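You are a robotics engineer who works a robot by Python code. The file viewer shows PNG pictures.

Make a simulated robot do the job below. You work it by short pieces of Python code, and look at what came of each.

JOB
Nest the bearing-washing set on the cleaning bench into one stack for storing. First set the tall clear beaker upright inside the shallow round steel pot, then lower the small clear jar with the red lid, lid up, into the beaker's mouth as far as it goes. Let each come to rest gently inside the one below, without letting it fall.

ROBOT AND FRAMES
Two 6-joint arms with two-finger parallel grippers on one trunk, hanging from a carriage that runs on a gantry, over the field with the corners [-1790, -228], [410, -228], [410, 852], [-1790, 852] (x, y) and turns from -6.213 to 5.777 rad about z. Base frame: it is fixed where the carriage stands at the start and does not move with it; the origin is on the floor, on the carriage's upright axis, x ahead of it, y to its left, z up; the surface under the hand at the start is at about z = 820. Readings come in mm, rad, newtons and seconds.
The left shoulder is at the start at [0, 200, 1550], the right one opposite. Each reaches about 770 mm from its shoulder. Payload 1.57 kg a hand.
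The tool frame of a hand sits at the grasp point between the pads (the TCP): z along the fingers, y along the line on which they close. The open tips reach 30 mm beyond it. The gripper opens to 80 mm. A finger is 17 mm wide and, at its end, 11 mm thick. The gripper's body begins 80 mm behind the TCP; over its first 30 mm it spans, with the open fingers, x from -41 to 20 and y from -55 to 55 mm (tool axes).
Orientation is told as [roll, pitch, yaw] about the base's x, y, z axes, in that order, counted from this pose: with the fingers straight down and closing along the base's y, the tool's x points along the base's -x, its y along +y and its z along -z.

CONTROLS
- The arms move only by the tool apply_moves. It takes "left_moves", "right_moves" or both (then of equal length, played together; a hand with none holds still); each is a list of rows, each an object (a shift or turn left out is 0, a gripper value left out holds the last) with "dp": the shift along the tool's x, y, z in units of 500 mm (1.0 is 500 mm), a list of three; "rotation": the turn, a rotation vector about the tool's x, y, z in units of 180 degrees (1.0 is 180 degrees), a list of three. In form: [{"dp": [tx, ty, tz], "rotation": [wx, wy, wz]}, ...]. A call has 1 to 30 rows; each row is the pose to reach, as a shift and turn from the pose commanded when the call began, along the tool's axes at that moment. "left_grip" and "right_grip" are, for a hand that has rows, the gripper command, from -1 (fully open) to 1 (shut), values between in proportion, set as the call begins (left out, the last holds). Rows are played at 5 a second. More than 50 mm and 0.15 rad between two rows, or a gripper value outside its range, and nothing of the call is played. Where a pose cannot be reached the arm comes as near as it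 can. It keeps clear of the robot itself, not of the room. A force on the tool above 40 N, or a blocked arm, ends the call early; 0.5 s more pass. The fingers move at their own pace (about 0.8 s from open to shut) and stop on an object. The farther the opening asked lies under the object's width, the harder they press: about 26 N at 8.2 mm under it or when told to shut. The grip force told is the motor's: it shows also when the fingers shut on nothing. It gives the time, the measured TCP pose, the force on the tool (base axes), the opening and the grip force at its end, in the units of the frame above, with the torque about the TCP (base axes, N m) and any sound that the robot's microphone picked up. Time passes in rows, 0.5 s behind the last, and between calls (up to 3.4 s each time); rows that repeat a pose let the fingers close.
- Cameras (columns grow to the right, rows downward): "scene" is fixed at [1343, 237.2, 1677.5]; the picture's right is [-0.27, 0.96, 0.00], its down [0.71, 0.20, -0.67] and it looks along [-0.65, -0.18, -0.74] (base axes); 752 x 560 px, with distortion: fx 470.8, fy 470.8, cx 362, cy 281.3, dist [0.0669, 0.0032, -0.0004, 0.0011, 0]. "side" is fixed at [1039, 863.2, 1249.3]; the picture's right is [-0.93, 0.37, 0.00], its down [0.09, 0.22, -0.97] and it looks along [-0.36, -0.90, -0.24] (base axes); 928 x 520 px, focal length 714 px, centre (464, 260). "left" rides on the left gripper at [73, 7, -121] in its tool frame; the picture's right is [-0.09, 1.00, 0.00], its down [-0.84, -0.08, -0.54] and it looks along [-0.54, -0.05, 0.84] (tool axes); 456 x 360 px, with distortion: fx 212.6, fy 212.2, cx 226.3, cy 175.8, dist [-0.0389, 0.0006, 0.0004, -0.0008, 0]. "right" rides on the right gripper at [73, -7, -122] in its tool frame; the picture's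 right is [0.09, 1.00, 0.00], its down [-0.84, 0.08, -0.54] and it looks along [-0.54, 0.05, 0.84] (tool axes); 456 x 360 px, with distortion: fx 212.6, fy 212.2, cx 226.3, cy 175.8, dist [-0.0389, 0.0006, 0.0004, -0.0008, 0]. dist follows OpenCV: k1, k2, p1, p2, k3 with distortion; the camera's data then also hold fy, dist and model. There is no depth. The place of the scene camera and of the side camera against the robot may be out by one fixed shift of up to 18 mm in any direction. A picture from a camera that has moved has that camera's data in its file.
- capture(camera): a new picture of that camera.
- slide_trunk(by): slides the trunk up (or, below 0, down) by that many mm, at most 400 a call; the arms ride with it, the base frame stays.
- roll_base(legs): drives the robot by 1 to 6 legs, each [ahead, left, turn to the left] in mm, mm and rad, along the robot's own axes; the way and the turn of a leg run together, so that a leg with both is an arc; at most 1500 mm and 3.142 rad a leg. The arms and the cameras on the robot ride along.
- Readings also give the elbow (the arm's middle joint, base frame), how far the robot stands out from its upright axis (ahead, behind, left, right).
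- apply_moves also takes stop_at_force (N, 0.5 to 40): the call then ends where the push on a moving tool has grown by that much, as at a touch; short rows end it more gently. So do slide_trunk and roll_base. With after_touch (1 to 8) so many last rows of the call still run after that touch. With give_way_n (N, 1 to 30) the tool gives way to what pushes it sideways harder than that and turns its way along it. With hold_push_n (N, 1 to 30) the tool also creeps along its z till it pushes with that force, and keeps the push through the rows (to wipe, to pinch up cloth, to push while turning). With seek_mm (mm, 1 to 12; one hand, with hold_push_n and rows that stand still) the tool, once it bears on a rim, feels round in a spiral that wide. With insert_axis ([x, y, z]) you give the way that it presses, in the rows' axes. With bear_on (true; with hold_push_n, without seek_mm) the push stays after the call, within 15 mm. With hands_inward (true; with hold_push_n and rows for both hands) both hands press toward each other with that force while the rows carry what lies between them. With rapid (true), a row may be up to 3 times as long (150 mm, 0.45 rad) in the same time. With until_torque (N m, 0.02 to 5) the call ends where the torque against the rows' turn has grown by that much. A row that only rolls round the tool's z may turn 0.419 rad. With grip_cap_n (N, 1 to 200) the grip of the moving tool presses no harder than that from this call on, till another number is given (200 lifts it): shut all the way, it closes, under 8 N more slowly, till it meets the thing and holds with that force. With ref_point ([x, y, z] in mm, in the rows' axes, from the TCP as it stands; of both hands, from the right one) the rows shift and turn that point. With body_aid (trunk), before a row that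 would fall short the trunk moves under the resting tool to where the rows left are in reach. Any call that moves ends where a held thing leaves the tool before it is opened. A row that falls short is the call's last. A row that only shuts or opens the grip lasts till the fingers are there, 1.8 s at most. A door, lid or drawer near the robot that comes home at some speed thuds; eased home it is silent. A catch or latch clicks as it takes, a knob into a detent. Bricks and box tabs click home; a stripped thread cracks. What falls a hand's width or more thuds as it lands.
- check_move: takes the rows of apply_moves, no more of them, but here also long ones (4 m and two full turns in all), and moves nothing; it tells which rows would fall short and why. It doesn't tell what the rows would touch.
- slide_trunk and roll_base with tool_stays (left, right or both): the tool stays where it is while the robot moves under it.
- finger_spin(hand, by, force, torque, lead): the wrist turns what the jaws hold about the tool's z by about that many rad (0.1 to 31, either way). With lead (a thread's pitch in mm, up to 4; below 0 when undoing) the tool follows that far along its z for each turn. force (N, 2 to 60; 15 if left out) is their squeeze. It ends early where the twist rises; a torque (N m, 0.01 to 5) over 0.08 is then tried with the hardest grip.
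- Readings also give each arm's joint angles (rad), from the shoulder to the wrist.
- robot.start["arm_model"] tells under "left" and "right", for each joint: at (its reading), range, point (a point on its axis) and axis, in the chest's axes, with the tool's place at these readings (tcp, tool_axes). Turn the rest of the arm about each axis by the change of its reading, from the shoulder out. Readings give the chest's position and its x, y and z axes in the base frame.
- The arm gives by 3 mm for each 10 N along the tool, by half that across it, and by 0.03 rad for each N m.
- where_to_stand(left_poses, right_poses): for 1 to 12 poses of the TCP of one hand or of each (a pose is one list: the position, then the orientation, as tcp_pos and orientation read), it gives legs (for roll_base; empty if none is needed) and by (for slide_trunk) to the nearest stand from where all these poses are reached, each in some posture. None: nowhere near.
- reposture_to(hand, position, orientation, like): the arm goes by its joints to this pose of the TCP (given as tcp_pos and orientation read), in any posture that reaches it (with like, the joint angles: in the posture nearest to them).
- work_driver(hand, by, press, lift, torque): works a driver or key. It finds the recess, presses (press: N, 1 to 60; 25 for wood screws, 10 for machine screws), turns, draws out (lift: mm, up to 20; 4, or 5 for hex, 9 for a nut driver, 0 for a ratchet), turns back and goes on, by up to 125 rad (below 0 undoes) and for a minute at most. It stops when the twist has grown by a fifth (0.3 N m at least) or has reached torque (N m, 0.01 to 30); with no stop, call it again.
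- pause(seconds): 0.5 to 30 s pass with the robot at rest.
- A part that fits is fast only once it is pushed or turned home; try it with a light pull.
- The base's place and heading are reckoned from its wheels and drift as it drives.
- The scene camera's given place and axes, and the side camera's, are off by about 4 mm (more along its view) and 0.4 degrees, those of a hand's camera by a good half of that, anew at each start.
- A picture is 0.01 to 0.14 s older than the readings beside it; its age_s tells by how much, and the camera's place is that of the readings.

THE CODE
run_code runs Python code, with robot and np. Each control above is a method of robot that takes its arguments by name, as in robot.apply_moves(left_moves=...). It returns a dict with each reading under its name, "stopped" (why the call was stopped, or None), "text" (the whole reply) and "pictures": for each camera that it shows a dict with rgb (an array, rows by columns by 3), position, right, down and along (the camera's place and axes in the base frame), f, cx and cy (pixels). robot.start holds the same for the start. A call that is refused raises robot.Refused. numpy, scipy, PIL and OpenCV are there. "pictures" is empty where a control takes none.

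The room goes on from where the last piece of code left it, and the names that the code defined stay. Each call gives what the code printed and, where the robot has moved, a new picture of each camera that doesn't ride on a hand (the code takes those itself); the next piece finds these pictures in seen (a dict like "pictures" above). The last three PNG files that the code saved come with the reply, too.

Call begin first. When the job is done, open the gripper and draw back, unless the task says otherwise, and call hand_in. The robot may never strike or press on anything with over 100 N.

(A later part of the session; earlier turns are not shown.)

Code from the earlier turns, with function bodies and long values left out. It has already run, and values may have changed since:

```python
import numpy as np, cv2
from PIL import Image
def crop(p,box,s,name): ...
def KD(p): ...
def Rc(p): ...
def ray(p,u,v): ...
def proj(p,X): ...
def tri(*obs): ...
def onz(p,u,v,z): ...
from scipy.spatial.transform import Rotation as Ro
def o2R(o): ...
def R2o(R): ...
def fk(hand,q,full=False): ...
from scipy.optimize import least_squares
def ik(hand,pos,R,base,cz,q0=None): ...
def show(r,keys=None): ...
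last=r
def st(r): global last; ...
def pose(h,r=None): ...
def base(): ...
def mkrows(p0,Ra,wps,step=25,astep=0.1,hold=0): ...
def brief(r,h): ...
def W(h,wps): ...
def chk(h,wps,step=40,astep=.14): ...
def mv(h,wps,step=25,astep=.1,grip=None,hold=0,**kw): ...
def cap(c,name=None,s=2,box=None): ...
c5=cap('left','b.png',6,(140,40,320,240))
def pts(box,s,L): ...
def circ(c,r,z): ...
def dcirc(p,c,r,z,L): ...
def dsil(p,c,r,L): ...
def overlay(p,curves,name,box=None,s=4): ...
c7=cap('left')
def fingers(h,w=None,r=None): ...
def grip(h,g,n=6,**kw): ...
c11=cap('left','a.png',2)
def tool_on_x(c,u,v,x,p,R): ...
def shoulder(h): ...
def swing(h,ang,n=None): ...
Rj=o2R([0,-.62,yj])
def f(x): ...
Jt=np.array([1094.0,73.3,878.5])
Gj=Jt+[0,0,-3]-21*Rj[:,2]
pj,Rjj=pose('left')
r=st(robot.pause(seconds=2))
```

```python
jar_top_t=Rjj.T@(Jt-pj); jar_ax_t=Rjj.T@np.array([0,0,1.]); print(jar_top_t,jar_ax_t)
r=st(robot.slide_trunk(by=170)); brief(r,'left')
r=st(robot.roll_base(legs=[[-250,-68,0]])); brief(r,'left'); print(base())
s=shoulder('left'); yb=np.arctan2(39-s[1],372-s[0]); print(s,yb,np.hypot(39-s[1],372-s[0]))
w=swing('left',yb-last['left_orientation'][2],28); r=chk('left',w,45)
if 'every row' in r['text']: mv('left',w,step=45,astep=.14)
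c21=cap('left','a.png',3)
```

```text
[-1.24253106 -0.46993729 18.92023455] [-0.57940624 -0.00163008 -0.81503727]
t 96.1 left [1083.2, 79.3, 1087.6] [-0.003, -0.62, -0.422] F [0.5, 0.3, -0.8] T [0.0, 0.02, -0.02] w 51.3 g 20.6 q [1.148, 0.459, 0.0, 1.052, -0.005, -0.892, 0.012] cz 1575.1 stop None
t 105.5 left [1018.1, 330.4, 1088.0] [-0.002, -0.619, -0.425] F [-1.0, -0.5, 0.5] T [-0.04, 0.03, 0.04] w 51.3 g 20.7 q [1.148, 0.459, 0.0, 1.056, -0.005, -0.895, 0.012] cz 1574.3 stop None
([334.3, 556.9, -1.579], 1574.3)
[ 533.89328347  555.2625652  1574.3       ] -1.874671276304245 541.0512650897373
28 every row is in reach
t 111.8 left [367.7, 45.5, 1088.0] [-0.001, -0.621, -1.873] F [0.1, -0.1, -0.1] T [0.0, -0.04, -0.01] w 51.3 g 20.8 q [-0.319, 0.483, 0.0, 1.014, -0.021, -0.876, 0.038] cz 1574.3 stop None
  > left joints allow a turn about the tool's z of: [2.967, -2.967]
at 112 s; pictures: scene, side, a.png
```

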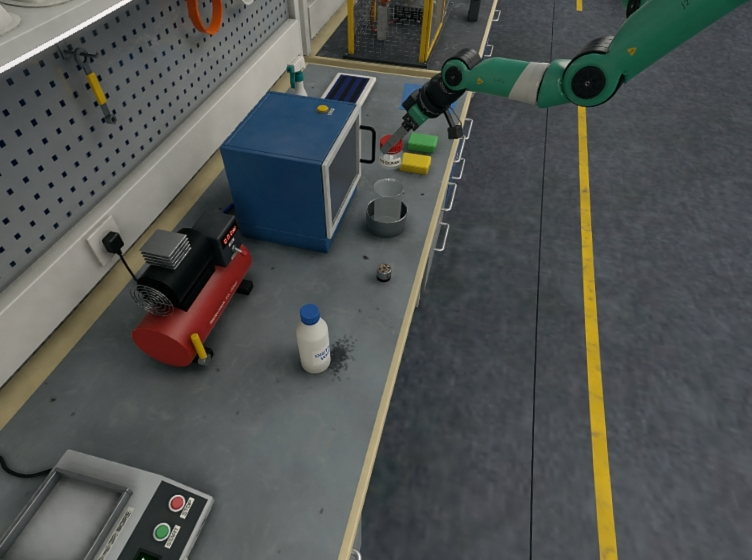

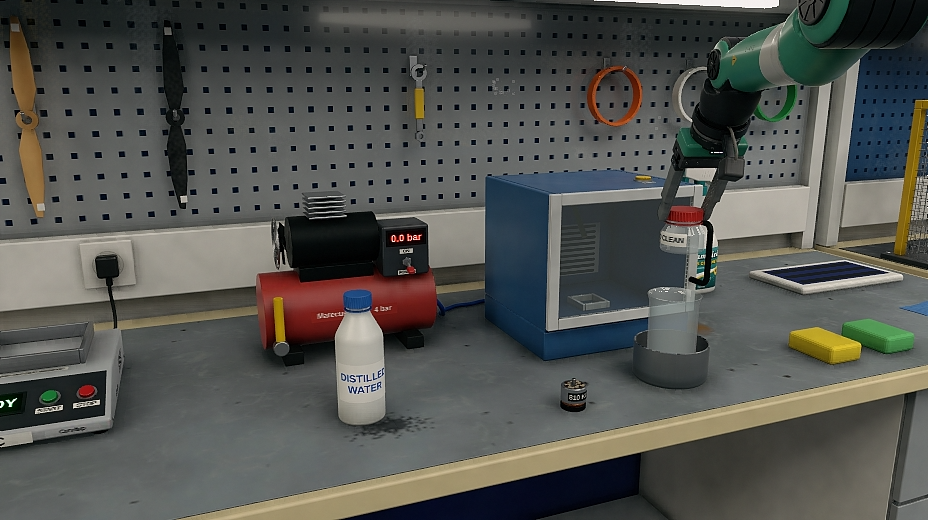

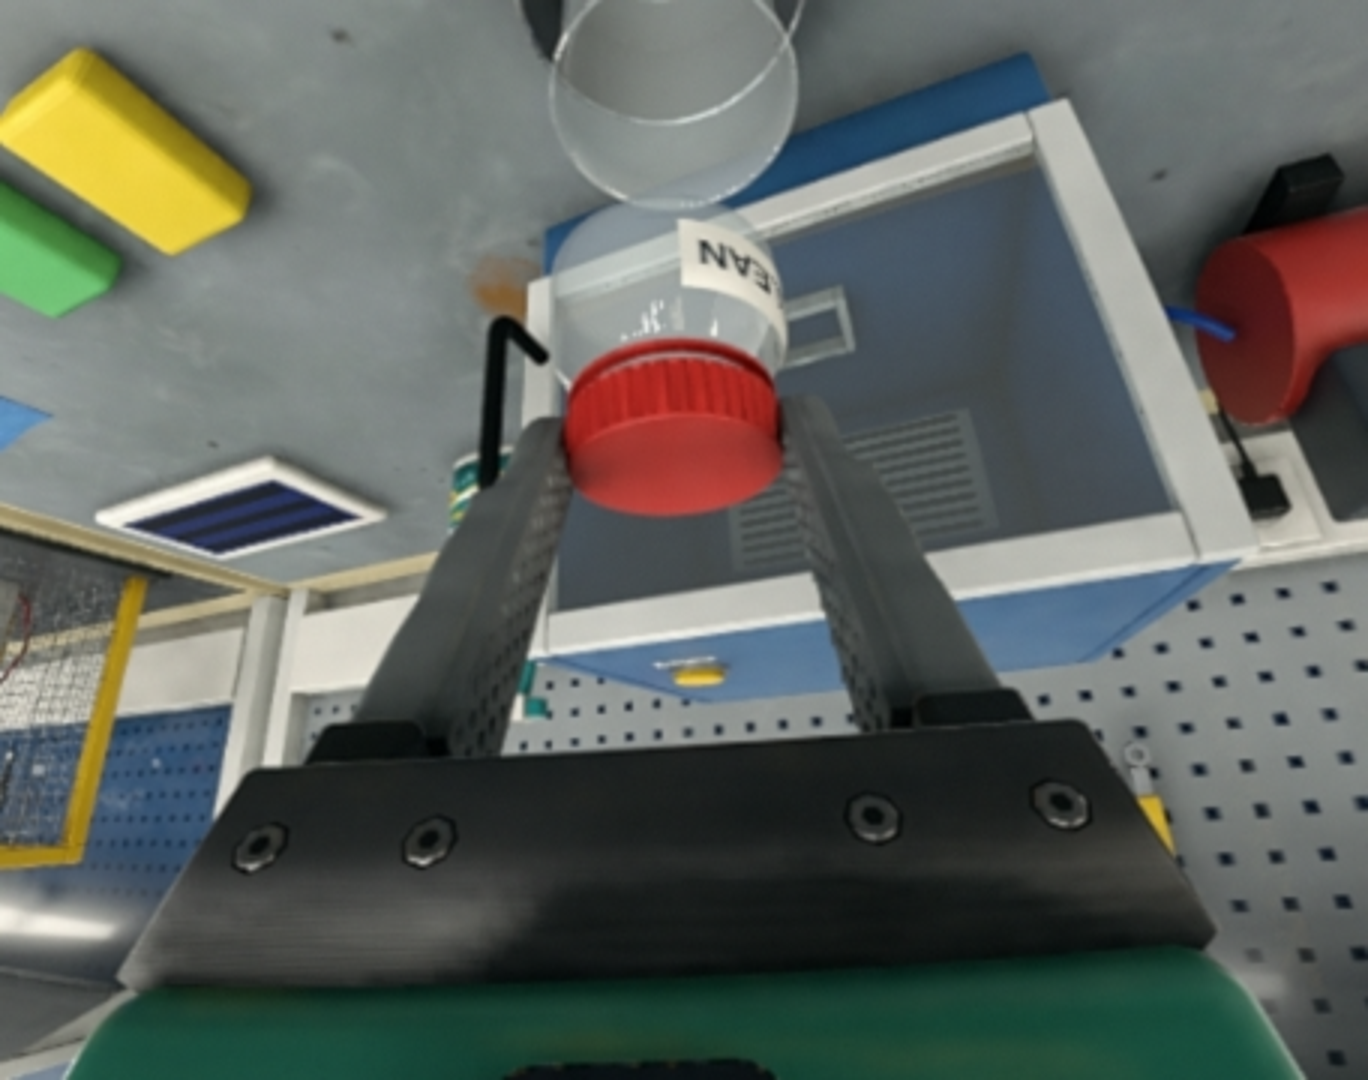

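```python
def jarpose(h='left'):
    p,R=pose(h); return p+R@jar_top_t, R@jar_ax_t
def tool_for_jar(top,R): return np.array(top)-R@jar_top_t
print(jarpose())
r=st(robot.slide_trunk(by=-48)); brief(r,'left')
Ru=Ro.from_euler('z',yb+0.425).as_matrix()@Rjj
mv('left',[(tool_for_jar([372,39,jarpose()[0][2]],Ru),Ru)],step=4,hold=3)
print(jarpose())
c22=cap('left','a.png',6,(150,20,300,190)); S5=cap('scene','b.png',10,(355,135,425,240)); Sd5=cap('side','c.png',8,(625,215,725,360))
```

```text
(array([ 363.65614974,   34.17117832, 1073.33558476]), array([1.14698698e-04, 3.10639385e-03, 9.99995169e-01]))
t 113.0 left [368.7, 45.5, 1040.5] [-0.003, -0.621, -1.871] F [-0.6, 0.6, -0.8] T [-0.02, -0.02, -0.02] w 51.3 g 20.3 q [-0.318, 0.48, 0.0, 1.018, -0.019, -0.876, 0.037] cz 1525.0 stop None
t 114.3 left [375.2, 50.9, 1039.3] [-0.004, -0.622, -1.871] F [-0.3, -0.5, 0.0] T [0.0, -0.02, 0.01] w 51.3 g 20.0 q [-0.305, 0.449, 0.0, 1.07, -0.009, -0.897, 0.019] cz 1525.1 stop None
  > left joints allow a turn about the tool's z of: [2.967, -2.967]
(array([ 371.12052951,   39.56675802, 1024.64887217]), array([0.00273975, 0.00333815, 0.99999068]))
at 114 s; pictures: scene, side, a.png, b.png, c.png
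```

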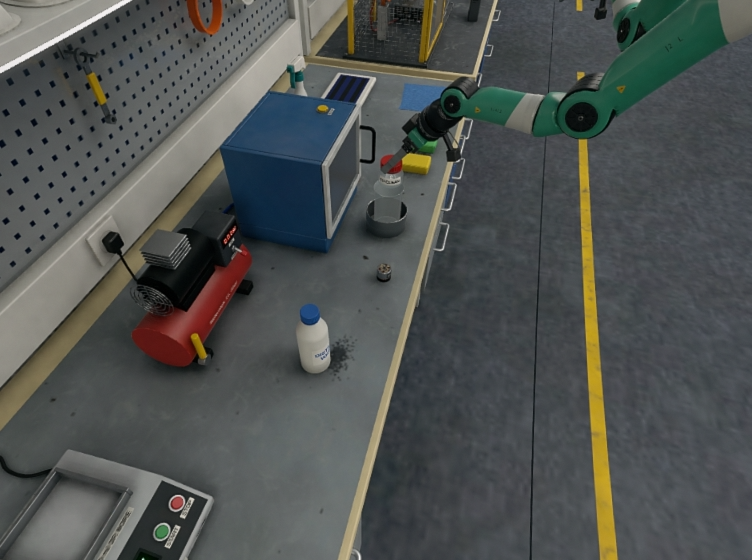

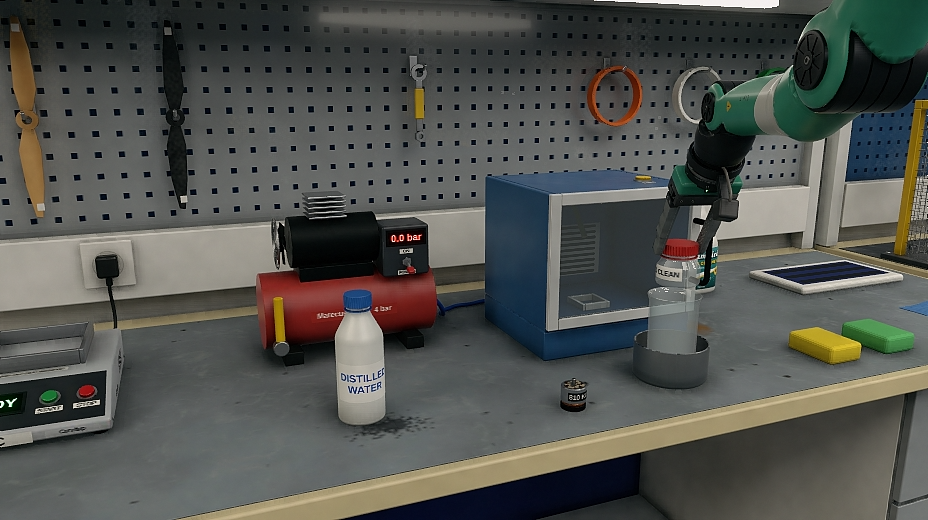

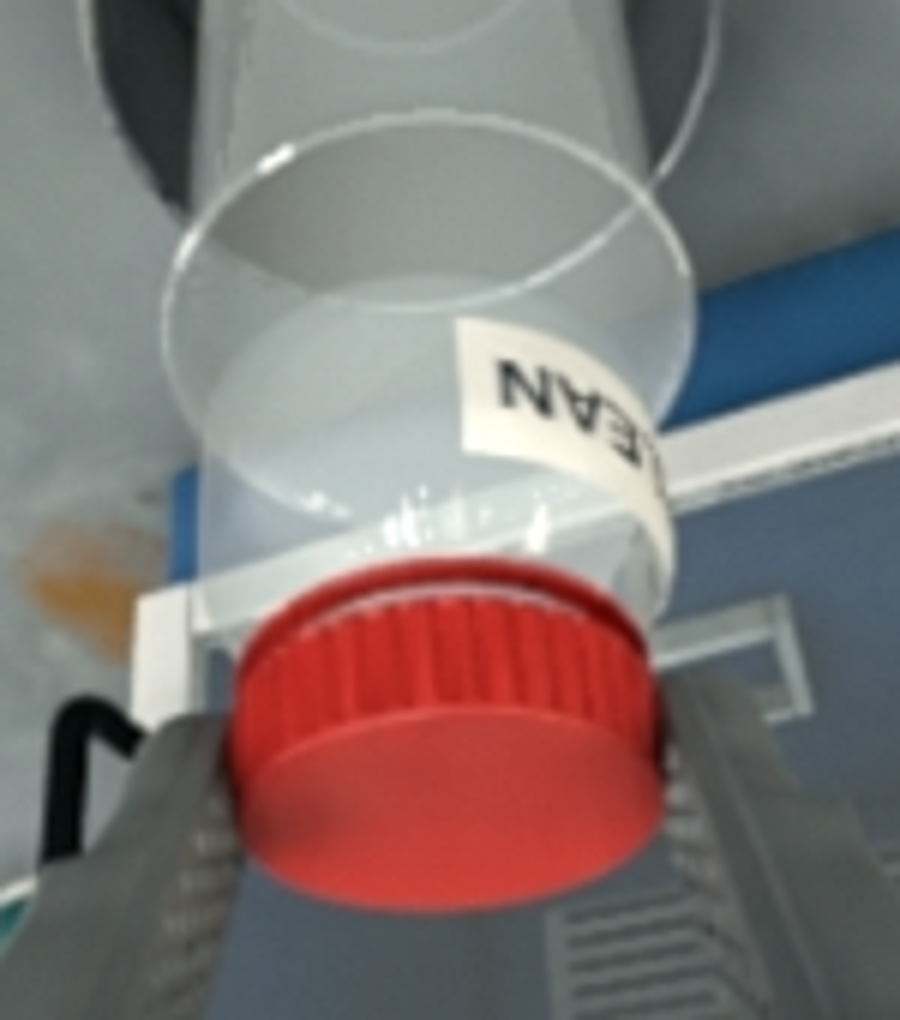

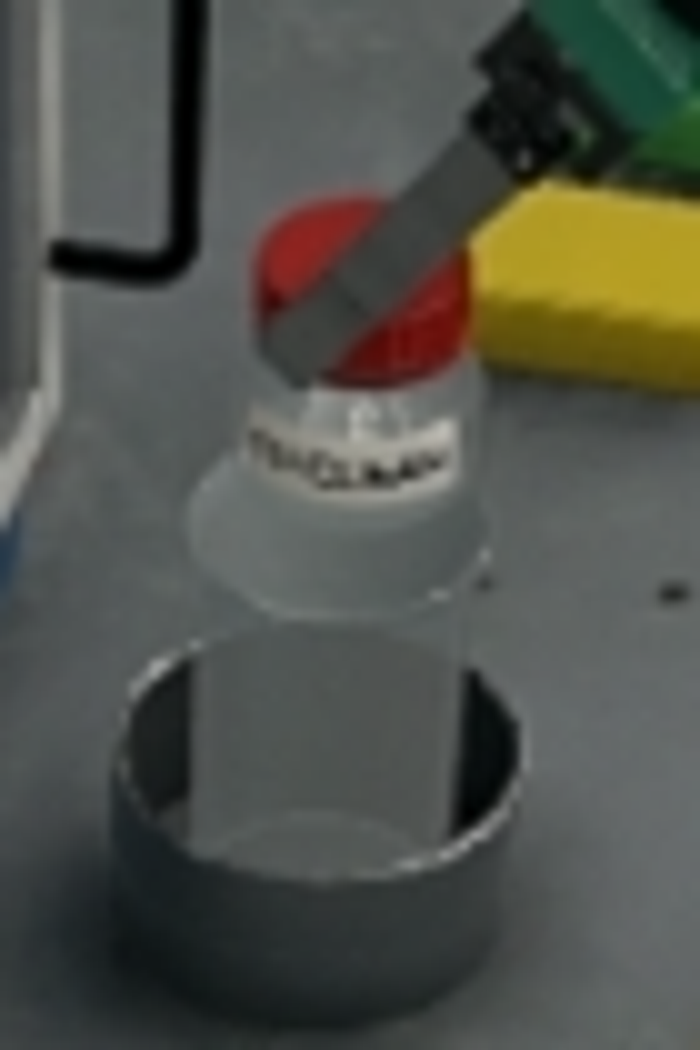

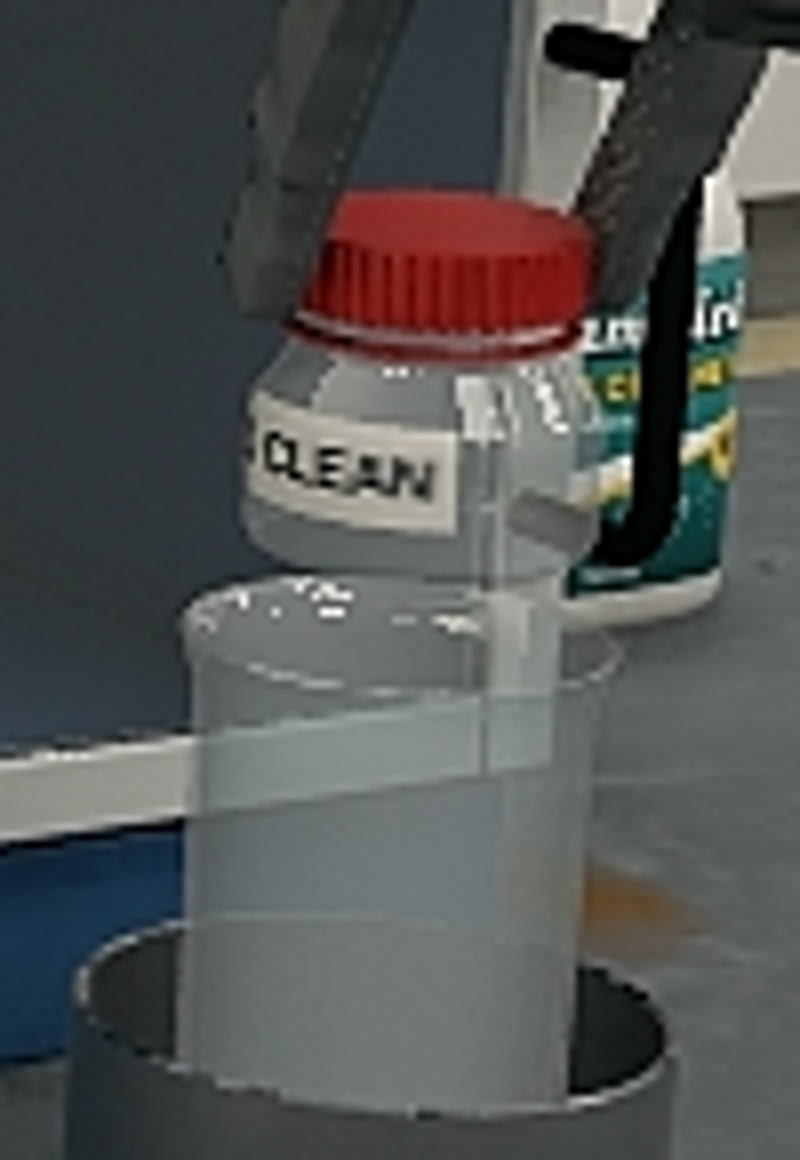

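```python
b22=(150,20)
rim22=pts(b22,6,[(165,330),(694,305),(430,112),(280,155),(590,152),(200,432),(320,502),(668,410)])
lid22=pts(b22,6,[(234,815),(666,785),(450,706),(435,912),(310,740),(590,722),(310,885),(570,880)])
def fitc(p,L,x0,r=None,z=None):
    if r is not None: rr=least_squares(lambda x:dcirc(p,x[:2],r,x[2],L),x0,diff_step=1e-5)
    else: rr=least_squares(lambda x:dcirc(p,x[:2],x[2],z,L),x0,diff_step=1e-5)
    return rr.x.round(1),round(np.abs(rr.fun).max(),2)
print('rim',fitc(c22,rim22,[372,39,948],r=38.7),fitc(c22,rim22,[372,39,38],z=948))
print('lid',fitc(c22,lid22,[372,39,1024],r=26.6),fitc(c22,lid22,[372,39,26],z=1023.5))
print('fixed rim',tri((S5,355+341/10,135+530/10),(Sd5,625+404/8,215+636/8)))
print('fixed lid',tri((S5,355+364/10,135+262/10),(Sd5,625+452/8,215+224/8)))
```

```text
rim (array([370.7,  39.3, 945.3]), np.float64(1.52)) (array([371.6,  41.7,  38. ]), np.float64(1.52))
lid (array([ 370.4,   41.6, 1024.1]), np.float64(1.06)) (array([370. ,  40.5,  26.8]), np.float64(1.06))
fixed rim (array([378. ,  41.4, 949.7]), [3.4, 3.4])
fixed lid (array([ 375.6,   43.1, 1027.1]), [3.5, 3.5])
at 114 s; pictures: none, as the robot has not moved
```

```python
jt,_=jarpose(); Bc=jt[:2]+[1.5,-1.0]; zrim=jt[2]-77.4; print(Bc,zrim)
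def jar_to(depth,**kw): return mv('left',[(tool_for_jar([Bc[0],Bc[1],zrim+58.5-depth],Ru),Ru)],**kw)
jar_to(-4,step=3,stop_at_force=2.5)
r=jar_to(22,step=1.2,stop_at_force=2.5)
print(jarpose(), 'depth',zrim+58.5-jarpose()[0][2])
c23=cap('left','a.png',6,(150,20,300,190)); S5=cap('scene','b.png',10,(355,135,425,240)); Sd5=cap('side','c.png',8,(625,235,725,380))
```

```text
[372.62052951  38.56675802] 947.2488721655167
t 115.8 left [376.6, 48.8, 1025.3] [0.002, -0.611, -1.884] F [-0.1, -0.9, -0.6] T [-0.01, 0.01, -0.04] w 51.3 g 20.3 q [-0.3, 0.478, 0.0, 0.962, -0.002, -0.829, 0.0] cz 1525.1 stop None
  > left joints allow a turn about the tool's z of: [2.967, -2.967]
t 120.9 left [376.3, 50.6, 997.3] [-0.003, -0.623, -1.871] F [-1.0, -1.0, 0.2] T [-0.01, 0.0, 0.0] w 51.3 g 20.7 q [-0.3, 0.517, 0.0, 0.766, -0.007, -0.661, 0.016] cz 1525.1 stop None
  > left joints allow a turn about the tool's z of: [2.967, -2.967]
(array([372.2341786 ,  39.24687458, 982.6604768 ]), array([0.00225708, 0.00453512, 0.99998717])) depth 23.08839536803032
at 121 s; pictures: scene, side, a.png, b.png, c.png
```

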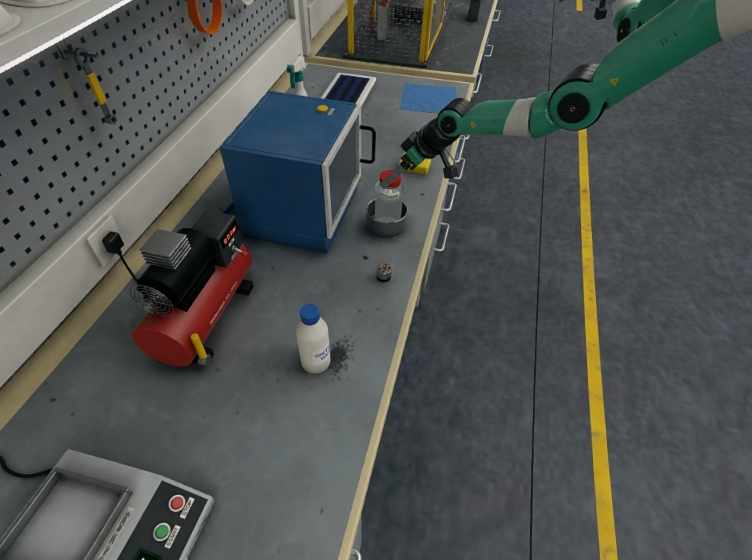

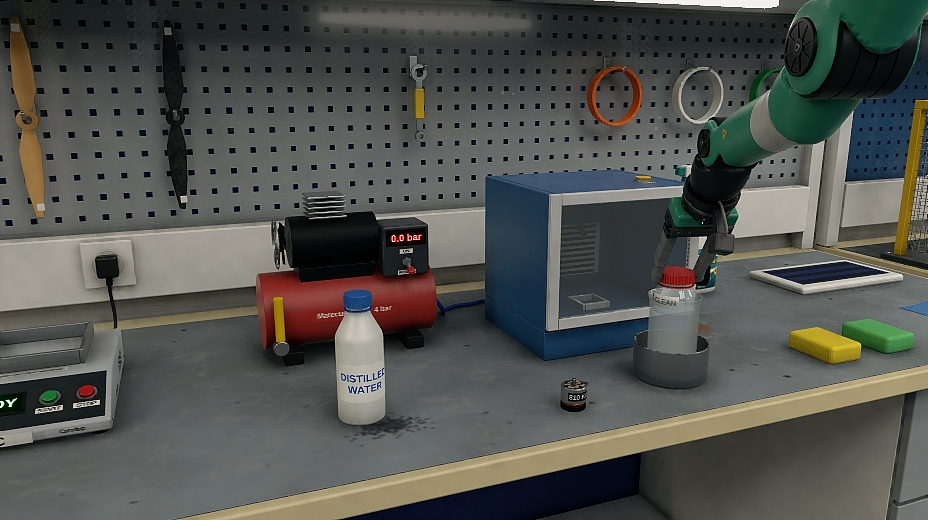

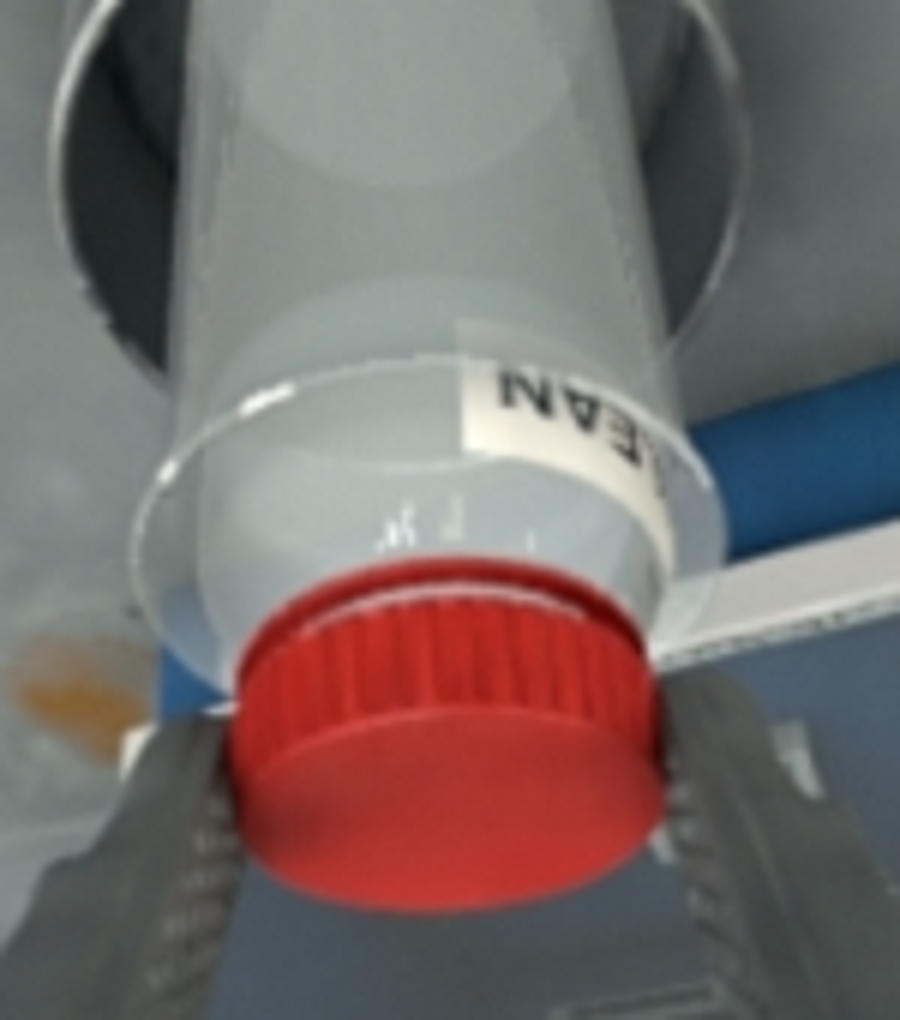

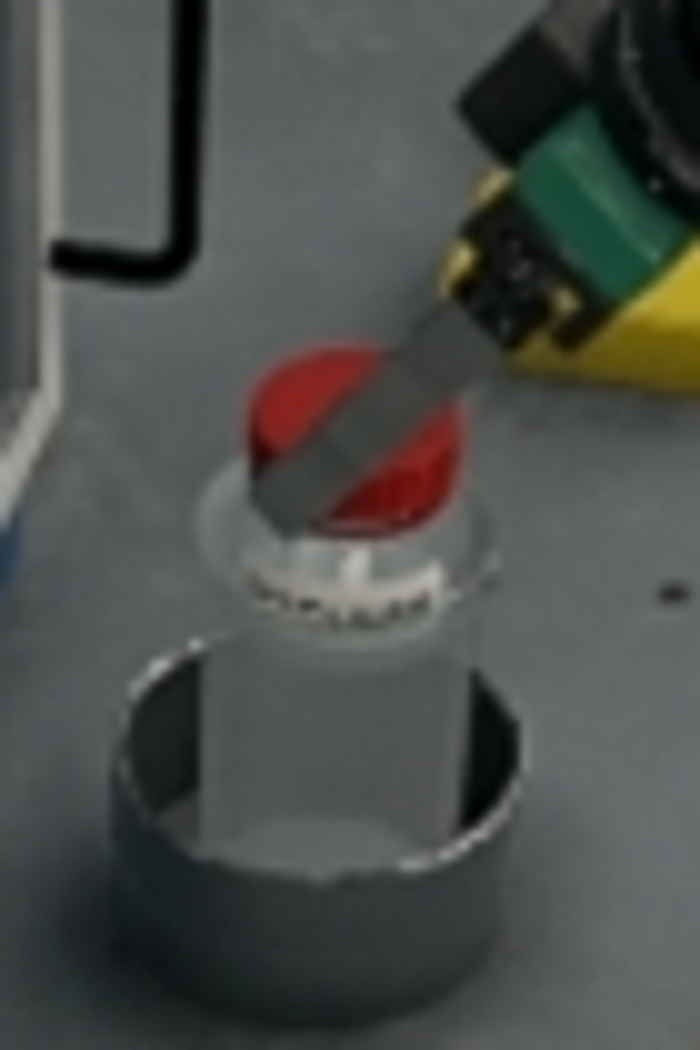

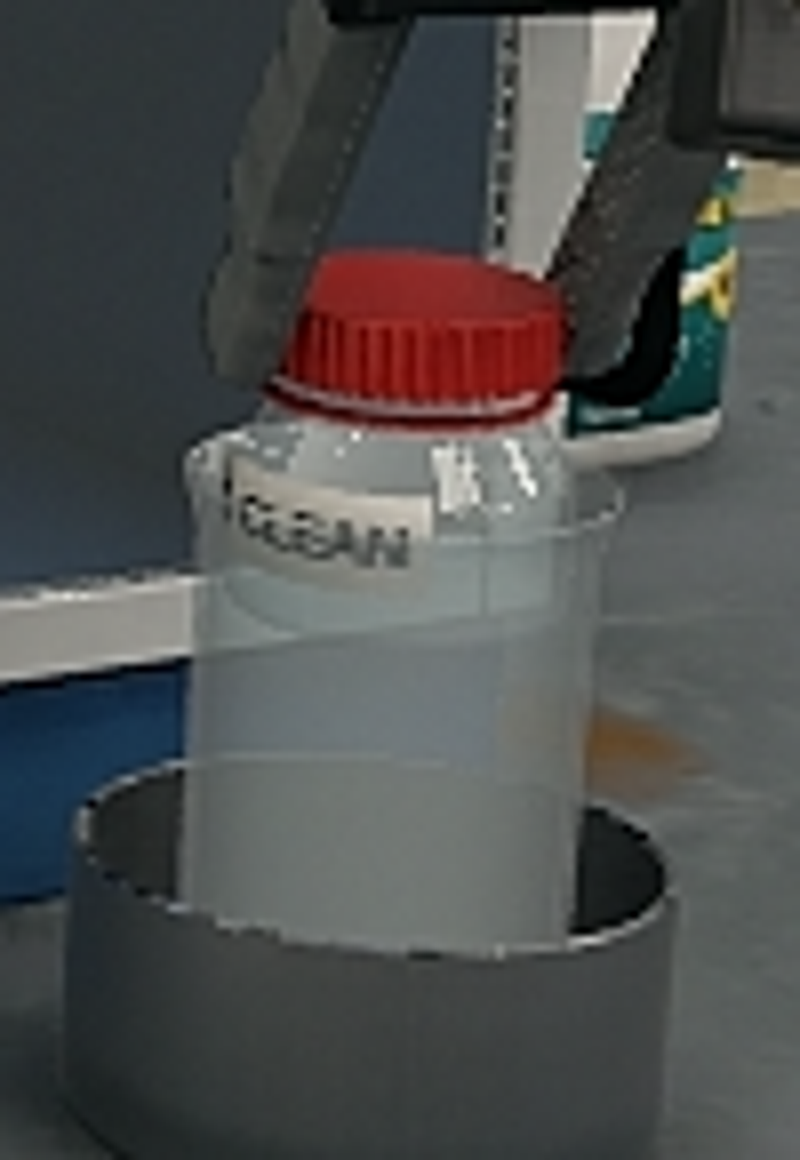

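```python
r=jar_to(48,step=1.0,stop_at_force=2.5)
print(jarpose(), 'depth',zrim+58.5-jarpose()[0][2])
r=st(robot.pause(seconds=1.5)); brief(r,'left')
c24=cap('left','a.png',6,(150,20,300,190)); S5=cap('scene','b.png',10,(355,135,425,240)); Sd5=cap('side','c.png',8,(625,235,725,380))
```

```text
t 126.0 left [377.6, 49.2, 978.1] [-0.001, -0.623, -1.873] F [-0.5, -0.1, 0.0] T [-0.01, -0.06, 0.02] w 51.3 g 19.9 q [-0.3, 0.609, 0.0, 0.494, -0.012, -0.482, 0.019] cz 1525.1 stop stopped in row 23 (left hand): the force on the tool changed by as much as was asked; the commanded pose now lies on the row's line, as far along as the tool got
  > left joints allow a turn about the tool's z of: [2.967, -2.967]
  > stopped in row 23 (left hand): the force on the tool changed by as much as was asked; the commanded pose now lies on the row's line, as far along as the tool got
(array([373.54742791,  37.84320155, 963.45965203]), array([7.09943113e-04, 5.01574351e-03, 9.99987169e-01])) depth 42.2892201311447
t 127.5 left [377.6, 49.7, 977.9] [-0.003, -0.616, -1.871] F [-0.6, -0.2, 1.9] T [-0.01, -0.01, -0.01] w 51.3 g 20.3 q [-0.298, 0.609, 0.0, 0.501, -0.005, -0.496, 0.014] cz 1525.1 stop None
at 127 s; pictures: scene, side, a.png, b.png, c.png
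```

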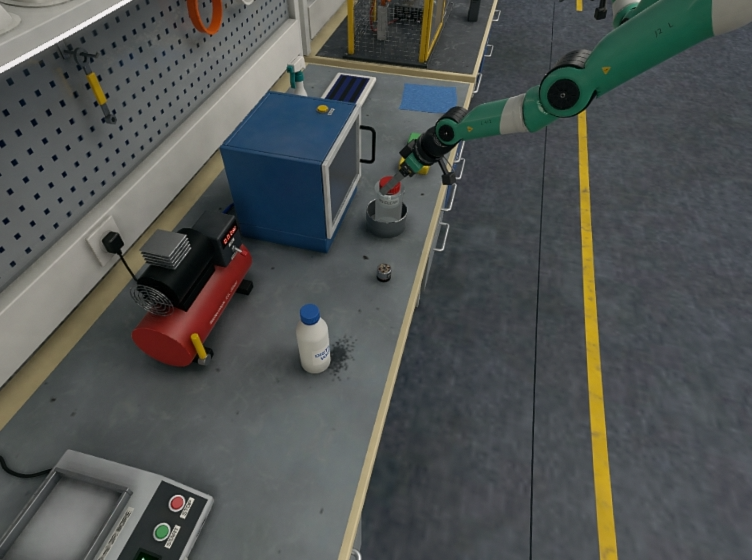

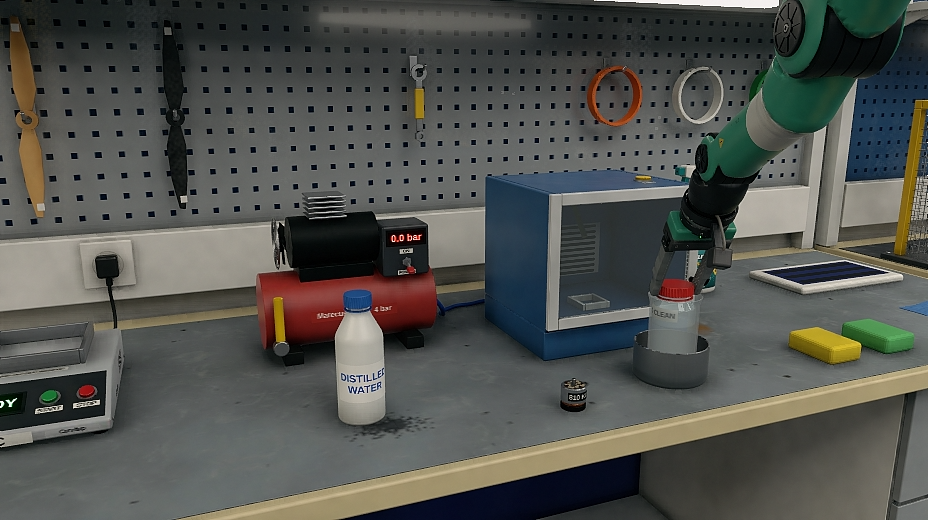

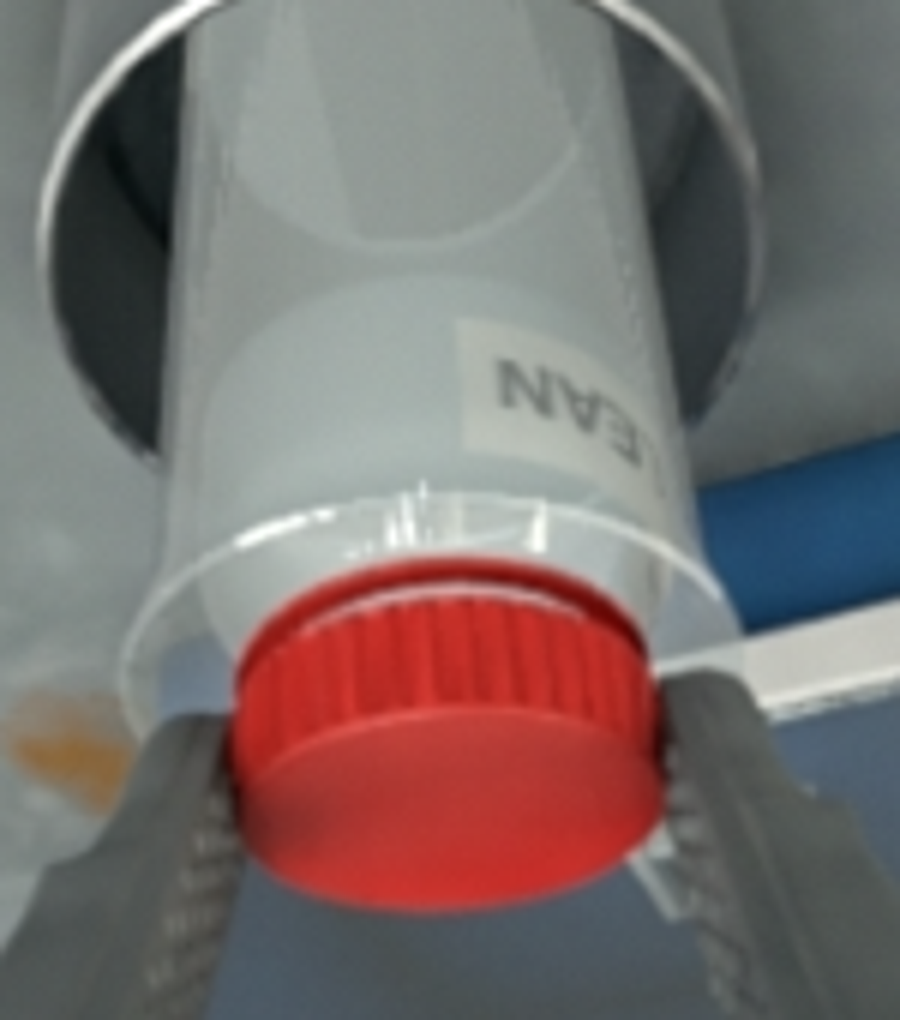

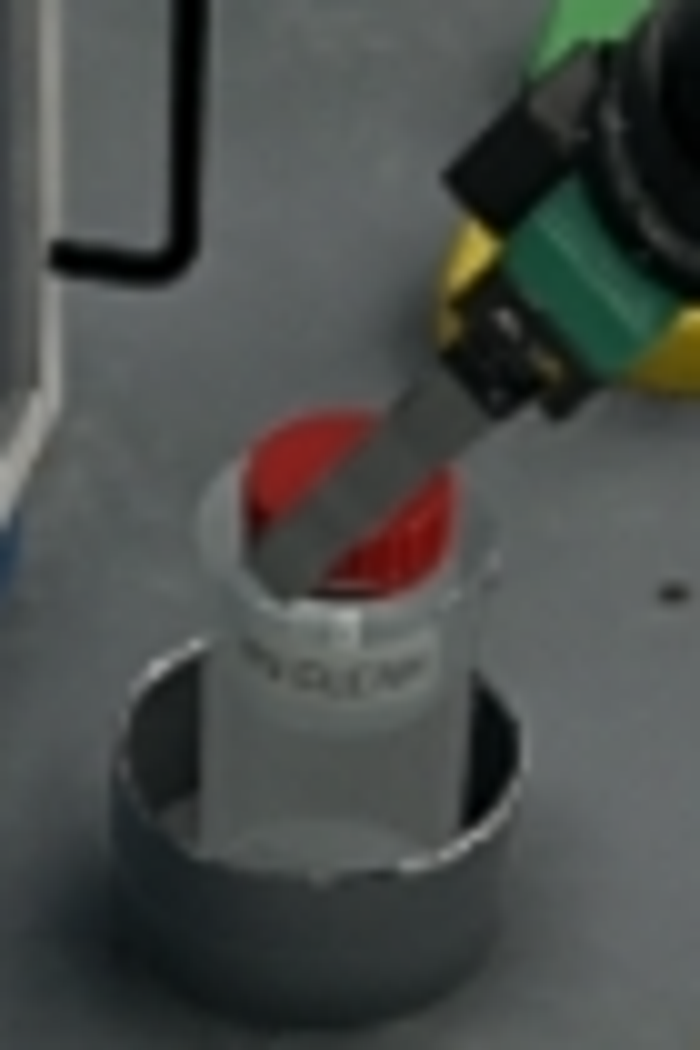

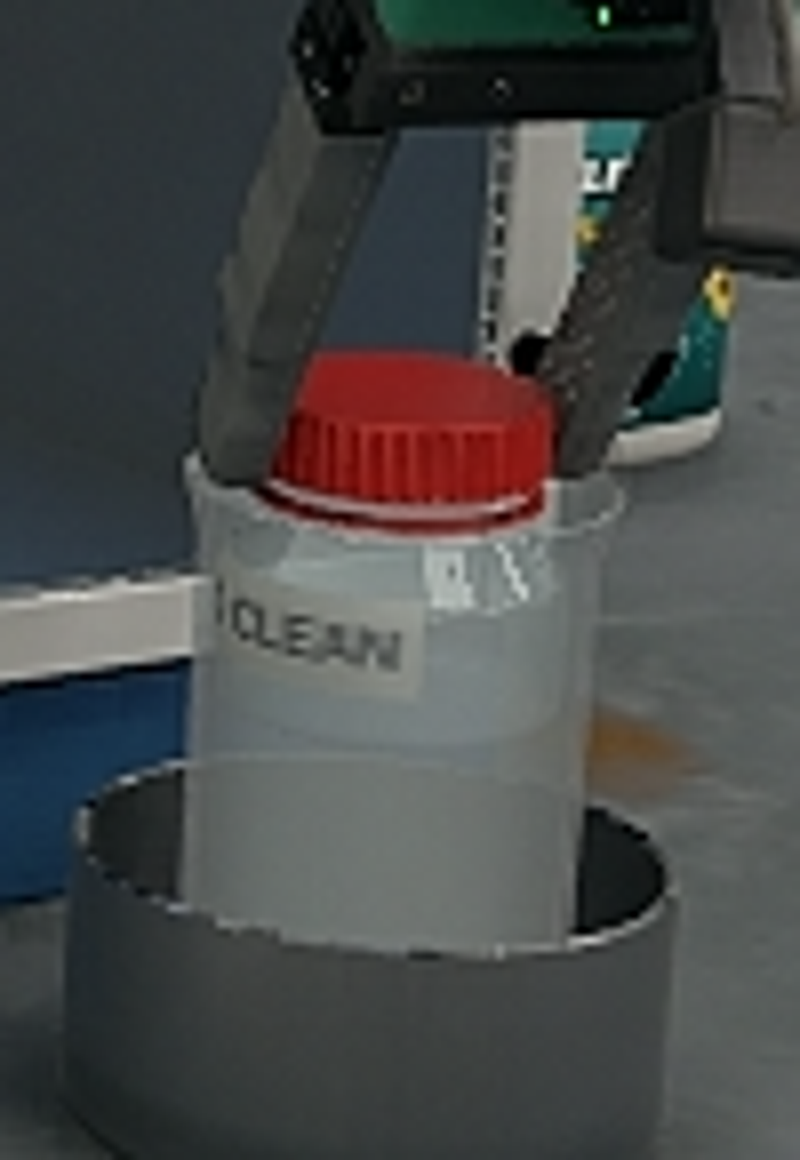

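```python
from scipy.ndimage import map_coordinates
def unwrap(p,c,z0,z1,s=10,half=45):
    # resample on the vertical plane through the axis, facing the camera; columns = tangent distance
    o=np.array(p['position']); e=np.array(c)-o[:2]; D=np.linalg.norm(e); e/=D; n=np.array([-e[1],e[0]])
    rs=np.arange(-half,half,1/s); zs=np.arange(z1,z0,-1/s*2)
    A=np.arcsin(rs/D); L=np.sqrt(D*D-rs*rs)
    xy=o[:2]+(L*np.cos(A))[:,None]*e+(L*np.sin(A))[:,None]*n
    X=np.c_[np.tile(xy,(len(zs),1)),np.repeat(zs,len(rs))]
    q=proj(p,X)-.5
    im=np.stack([map_coordinates(p['rgb'][...,k].astype(float),[q[:,1],q[:,0]],order=3,mode='nearest') for k in range(3)],-1).reshape(len(zs),len(rs),3)
    im=np.clip((im-120)*2.2+128,0,255).astype(np.uint8)
    for r_ in (-36,-34,-32,32,34,36):
        im[::6,int((r_+half)*s)]=(255,0,0) if abs(r_)==34 else (0,255,0)
    return im
Image.fromarray(unwrap(c7,(658.8,-53.6),810,950)).save('a.png')
Image.fromarray(unwrap(c5,(658.8,-53.6),810,950)).save('b.png')
Image.fromarray(unwrap(c11,(374.1,37.3),830,970)).save('c.png')
```

```text
at 127 s; pictures: a.png, b.png, c.png
```

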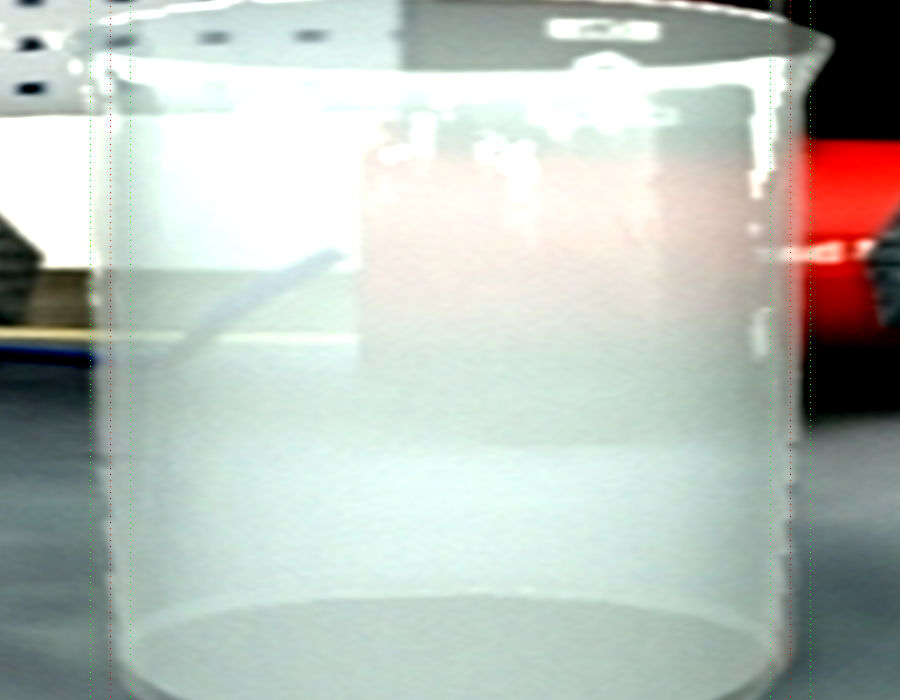

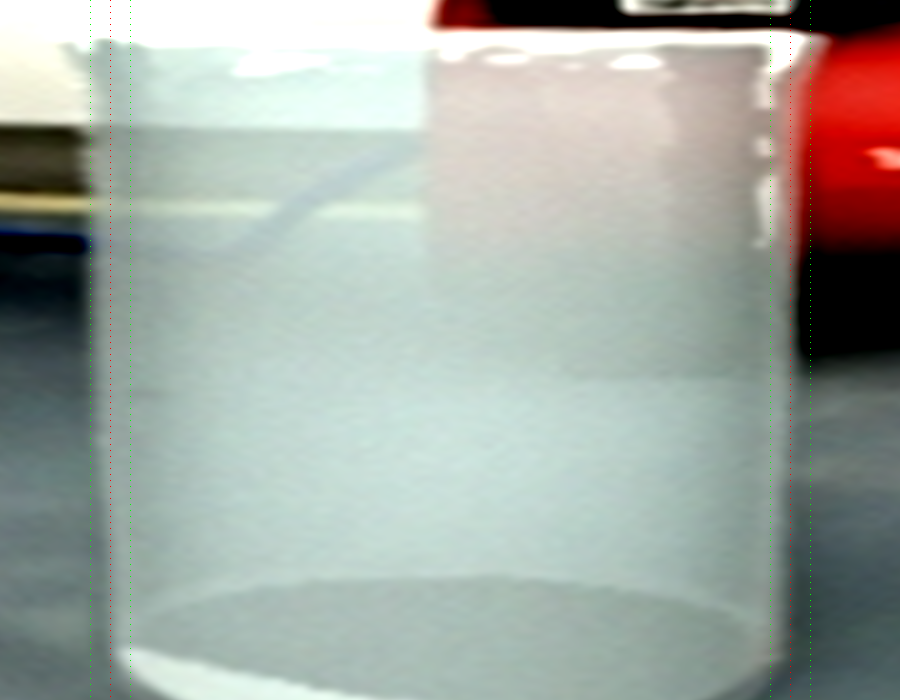

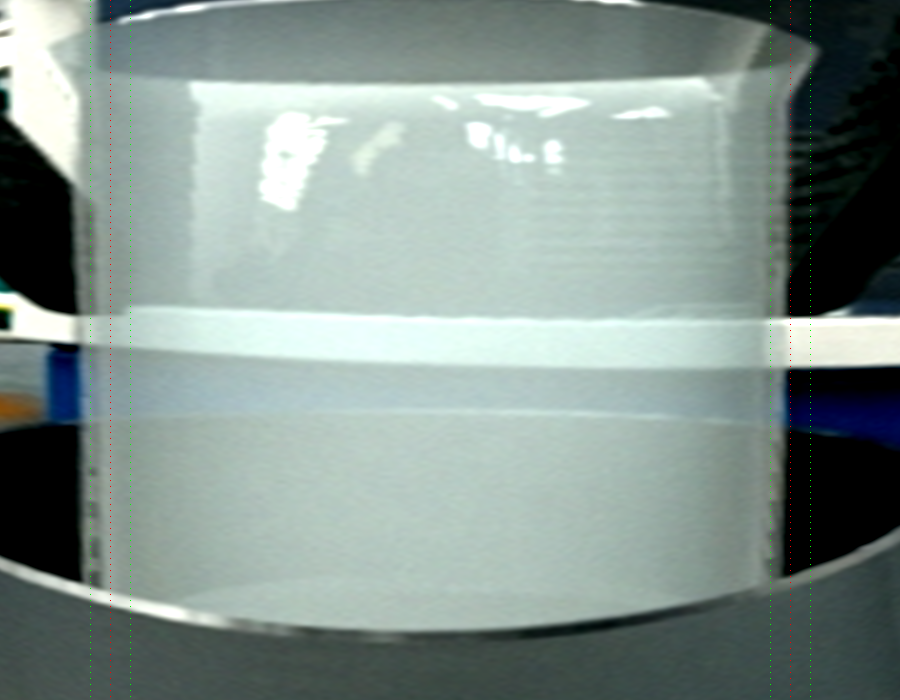

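```python
p,R=pose('left'); p0=p+[0,0,5]; ty=Ru[:,1]
mv('left',[(p0,Ru)],step=2,hold=2)
ims=[];cs=[]
for d in (0,4,-4,0):
    mv('left',[(p0+d*ty,Ru)],step=1,hold=2,stop_at_force=3)
    c=cap('left'); cs.append(c); print(d,((pose('left')[0]-p0)@ty).round(1))
    ims.append(np.array(Image.fromarray(c['rgb']).crop((160,85,285,135)).resize((1000,400),Image.BICUBIC)))
Image.fromarray(np.vstack(ims)).save('a.png')
```

```text
t 128.7 left [377.9, 49.9, 983.2] [0.0, -0.619, -1.882] F [0.2, 0.3, -0.4] T [0.0, -0.01, 0.01] w 51.3 g 21.0 q [-0.298, 0.572, 0.0, 0.595, 0.0, -0.548, 0.0] cz 1525.1 stop None
  > left joints allow a turn about the tool's z of: [2.967, -2.967]
t 129.7 left [377.2, 49.8, 982.8] [0.0, -0.619, -1.871] F [0.6, 0.0, -0.8] T [0.02, 0.01, -0.01] w 51.3 g 20.8 q [-0.302, 0.583, 0.0, 0.572, -0.014, -0.539, 0.023] cz 1525.1 stop None
  > left joints allow a turn about the tool's z of: [2.967, -2.967]
0 -0.4
t 131.3 left [380.9, 48.8, 983.2] [0.0, -0.619, -1.871] F [0.0, -0.4, -0.3] T [0.0, -0.03, 0.03] w 51.3 g 21.0 q [-0.291, 0.578, 0.0, 0.586, -0.002, -0.545, 0.003] cz 1525.1 stop None
  > left joints allow a turn about the tool's z of: [2.967, -2.967]
4 3.4
t 133.5 left [375.2, 49.9, 983.8] [-0.006, -0.61, -1.877] F [0.1, -0.2, 0.2] T [0.01, -0.02, -0.02] w 51.3 g 20.3 q [-0.302, 0.583, 0.0, 0.576, 0.0, -0.548, 0.007] cz 1525.1 stop None
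  > left joints allow a turn about the tool's z of: [2.967, -2.967]
-4 -2.4
t 134.7 left [377.2, 51.2, 980.9] [0.001, -0.617, -1.879] F [-1.0, 0.8, -0.2] T [0.0, 0.03, 0.0] w 51.3 g 20.4 q [-0.3, 0.579, 0.0, 0.574, -0.003, -0.536, 0.005] cz 1525.1 stop None
  > left joints allow a turn about the tool's z of: [2.967, -2.967]
0 -0.8
at 135 s; pictures: scene, side, a.png
```

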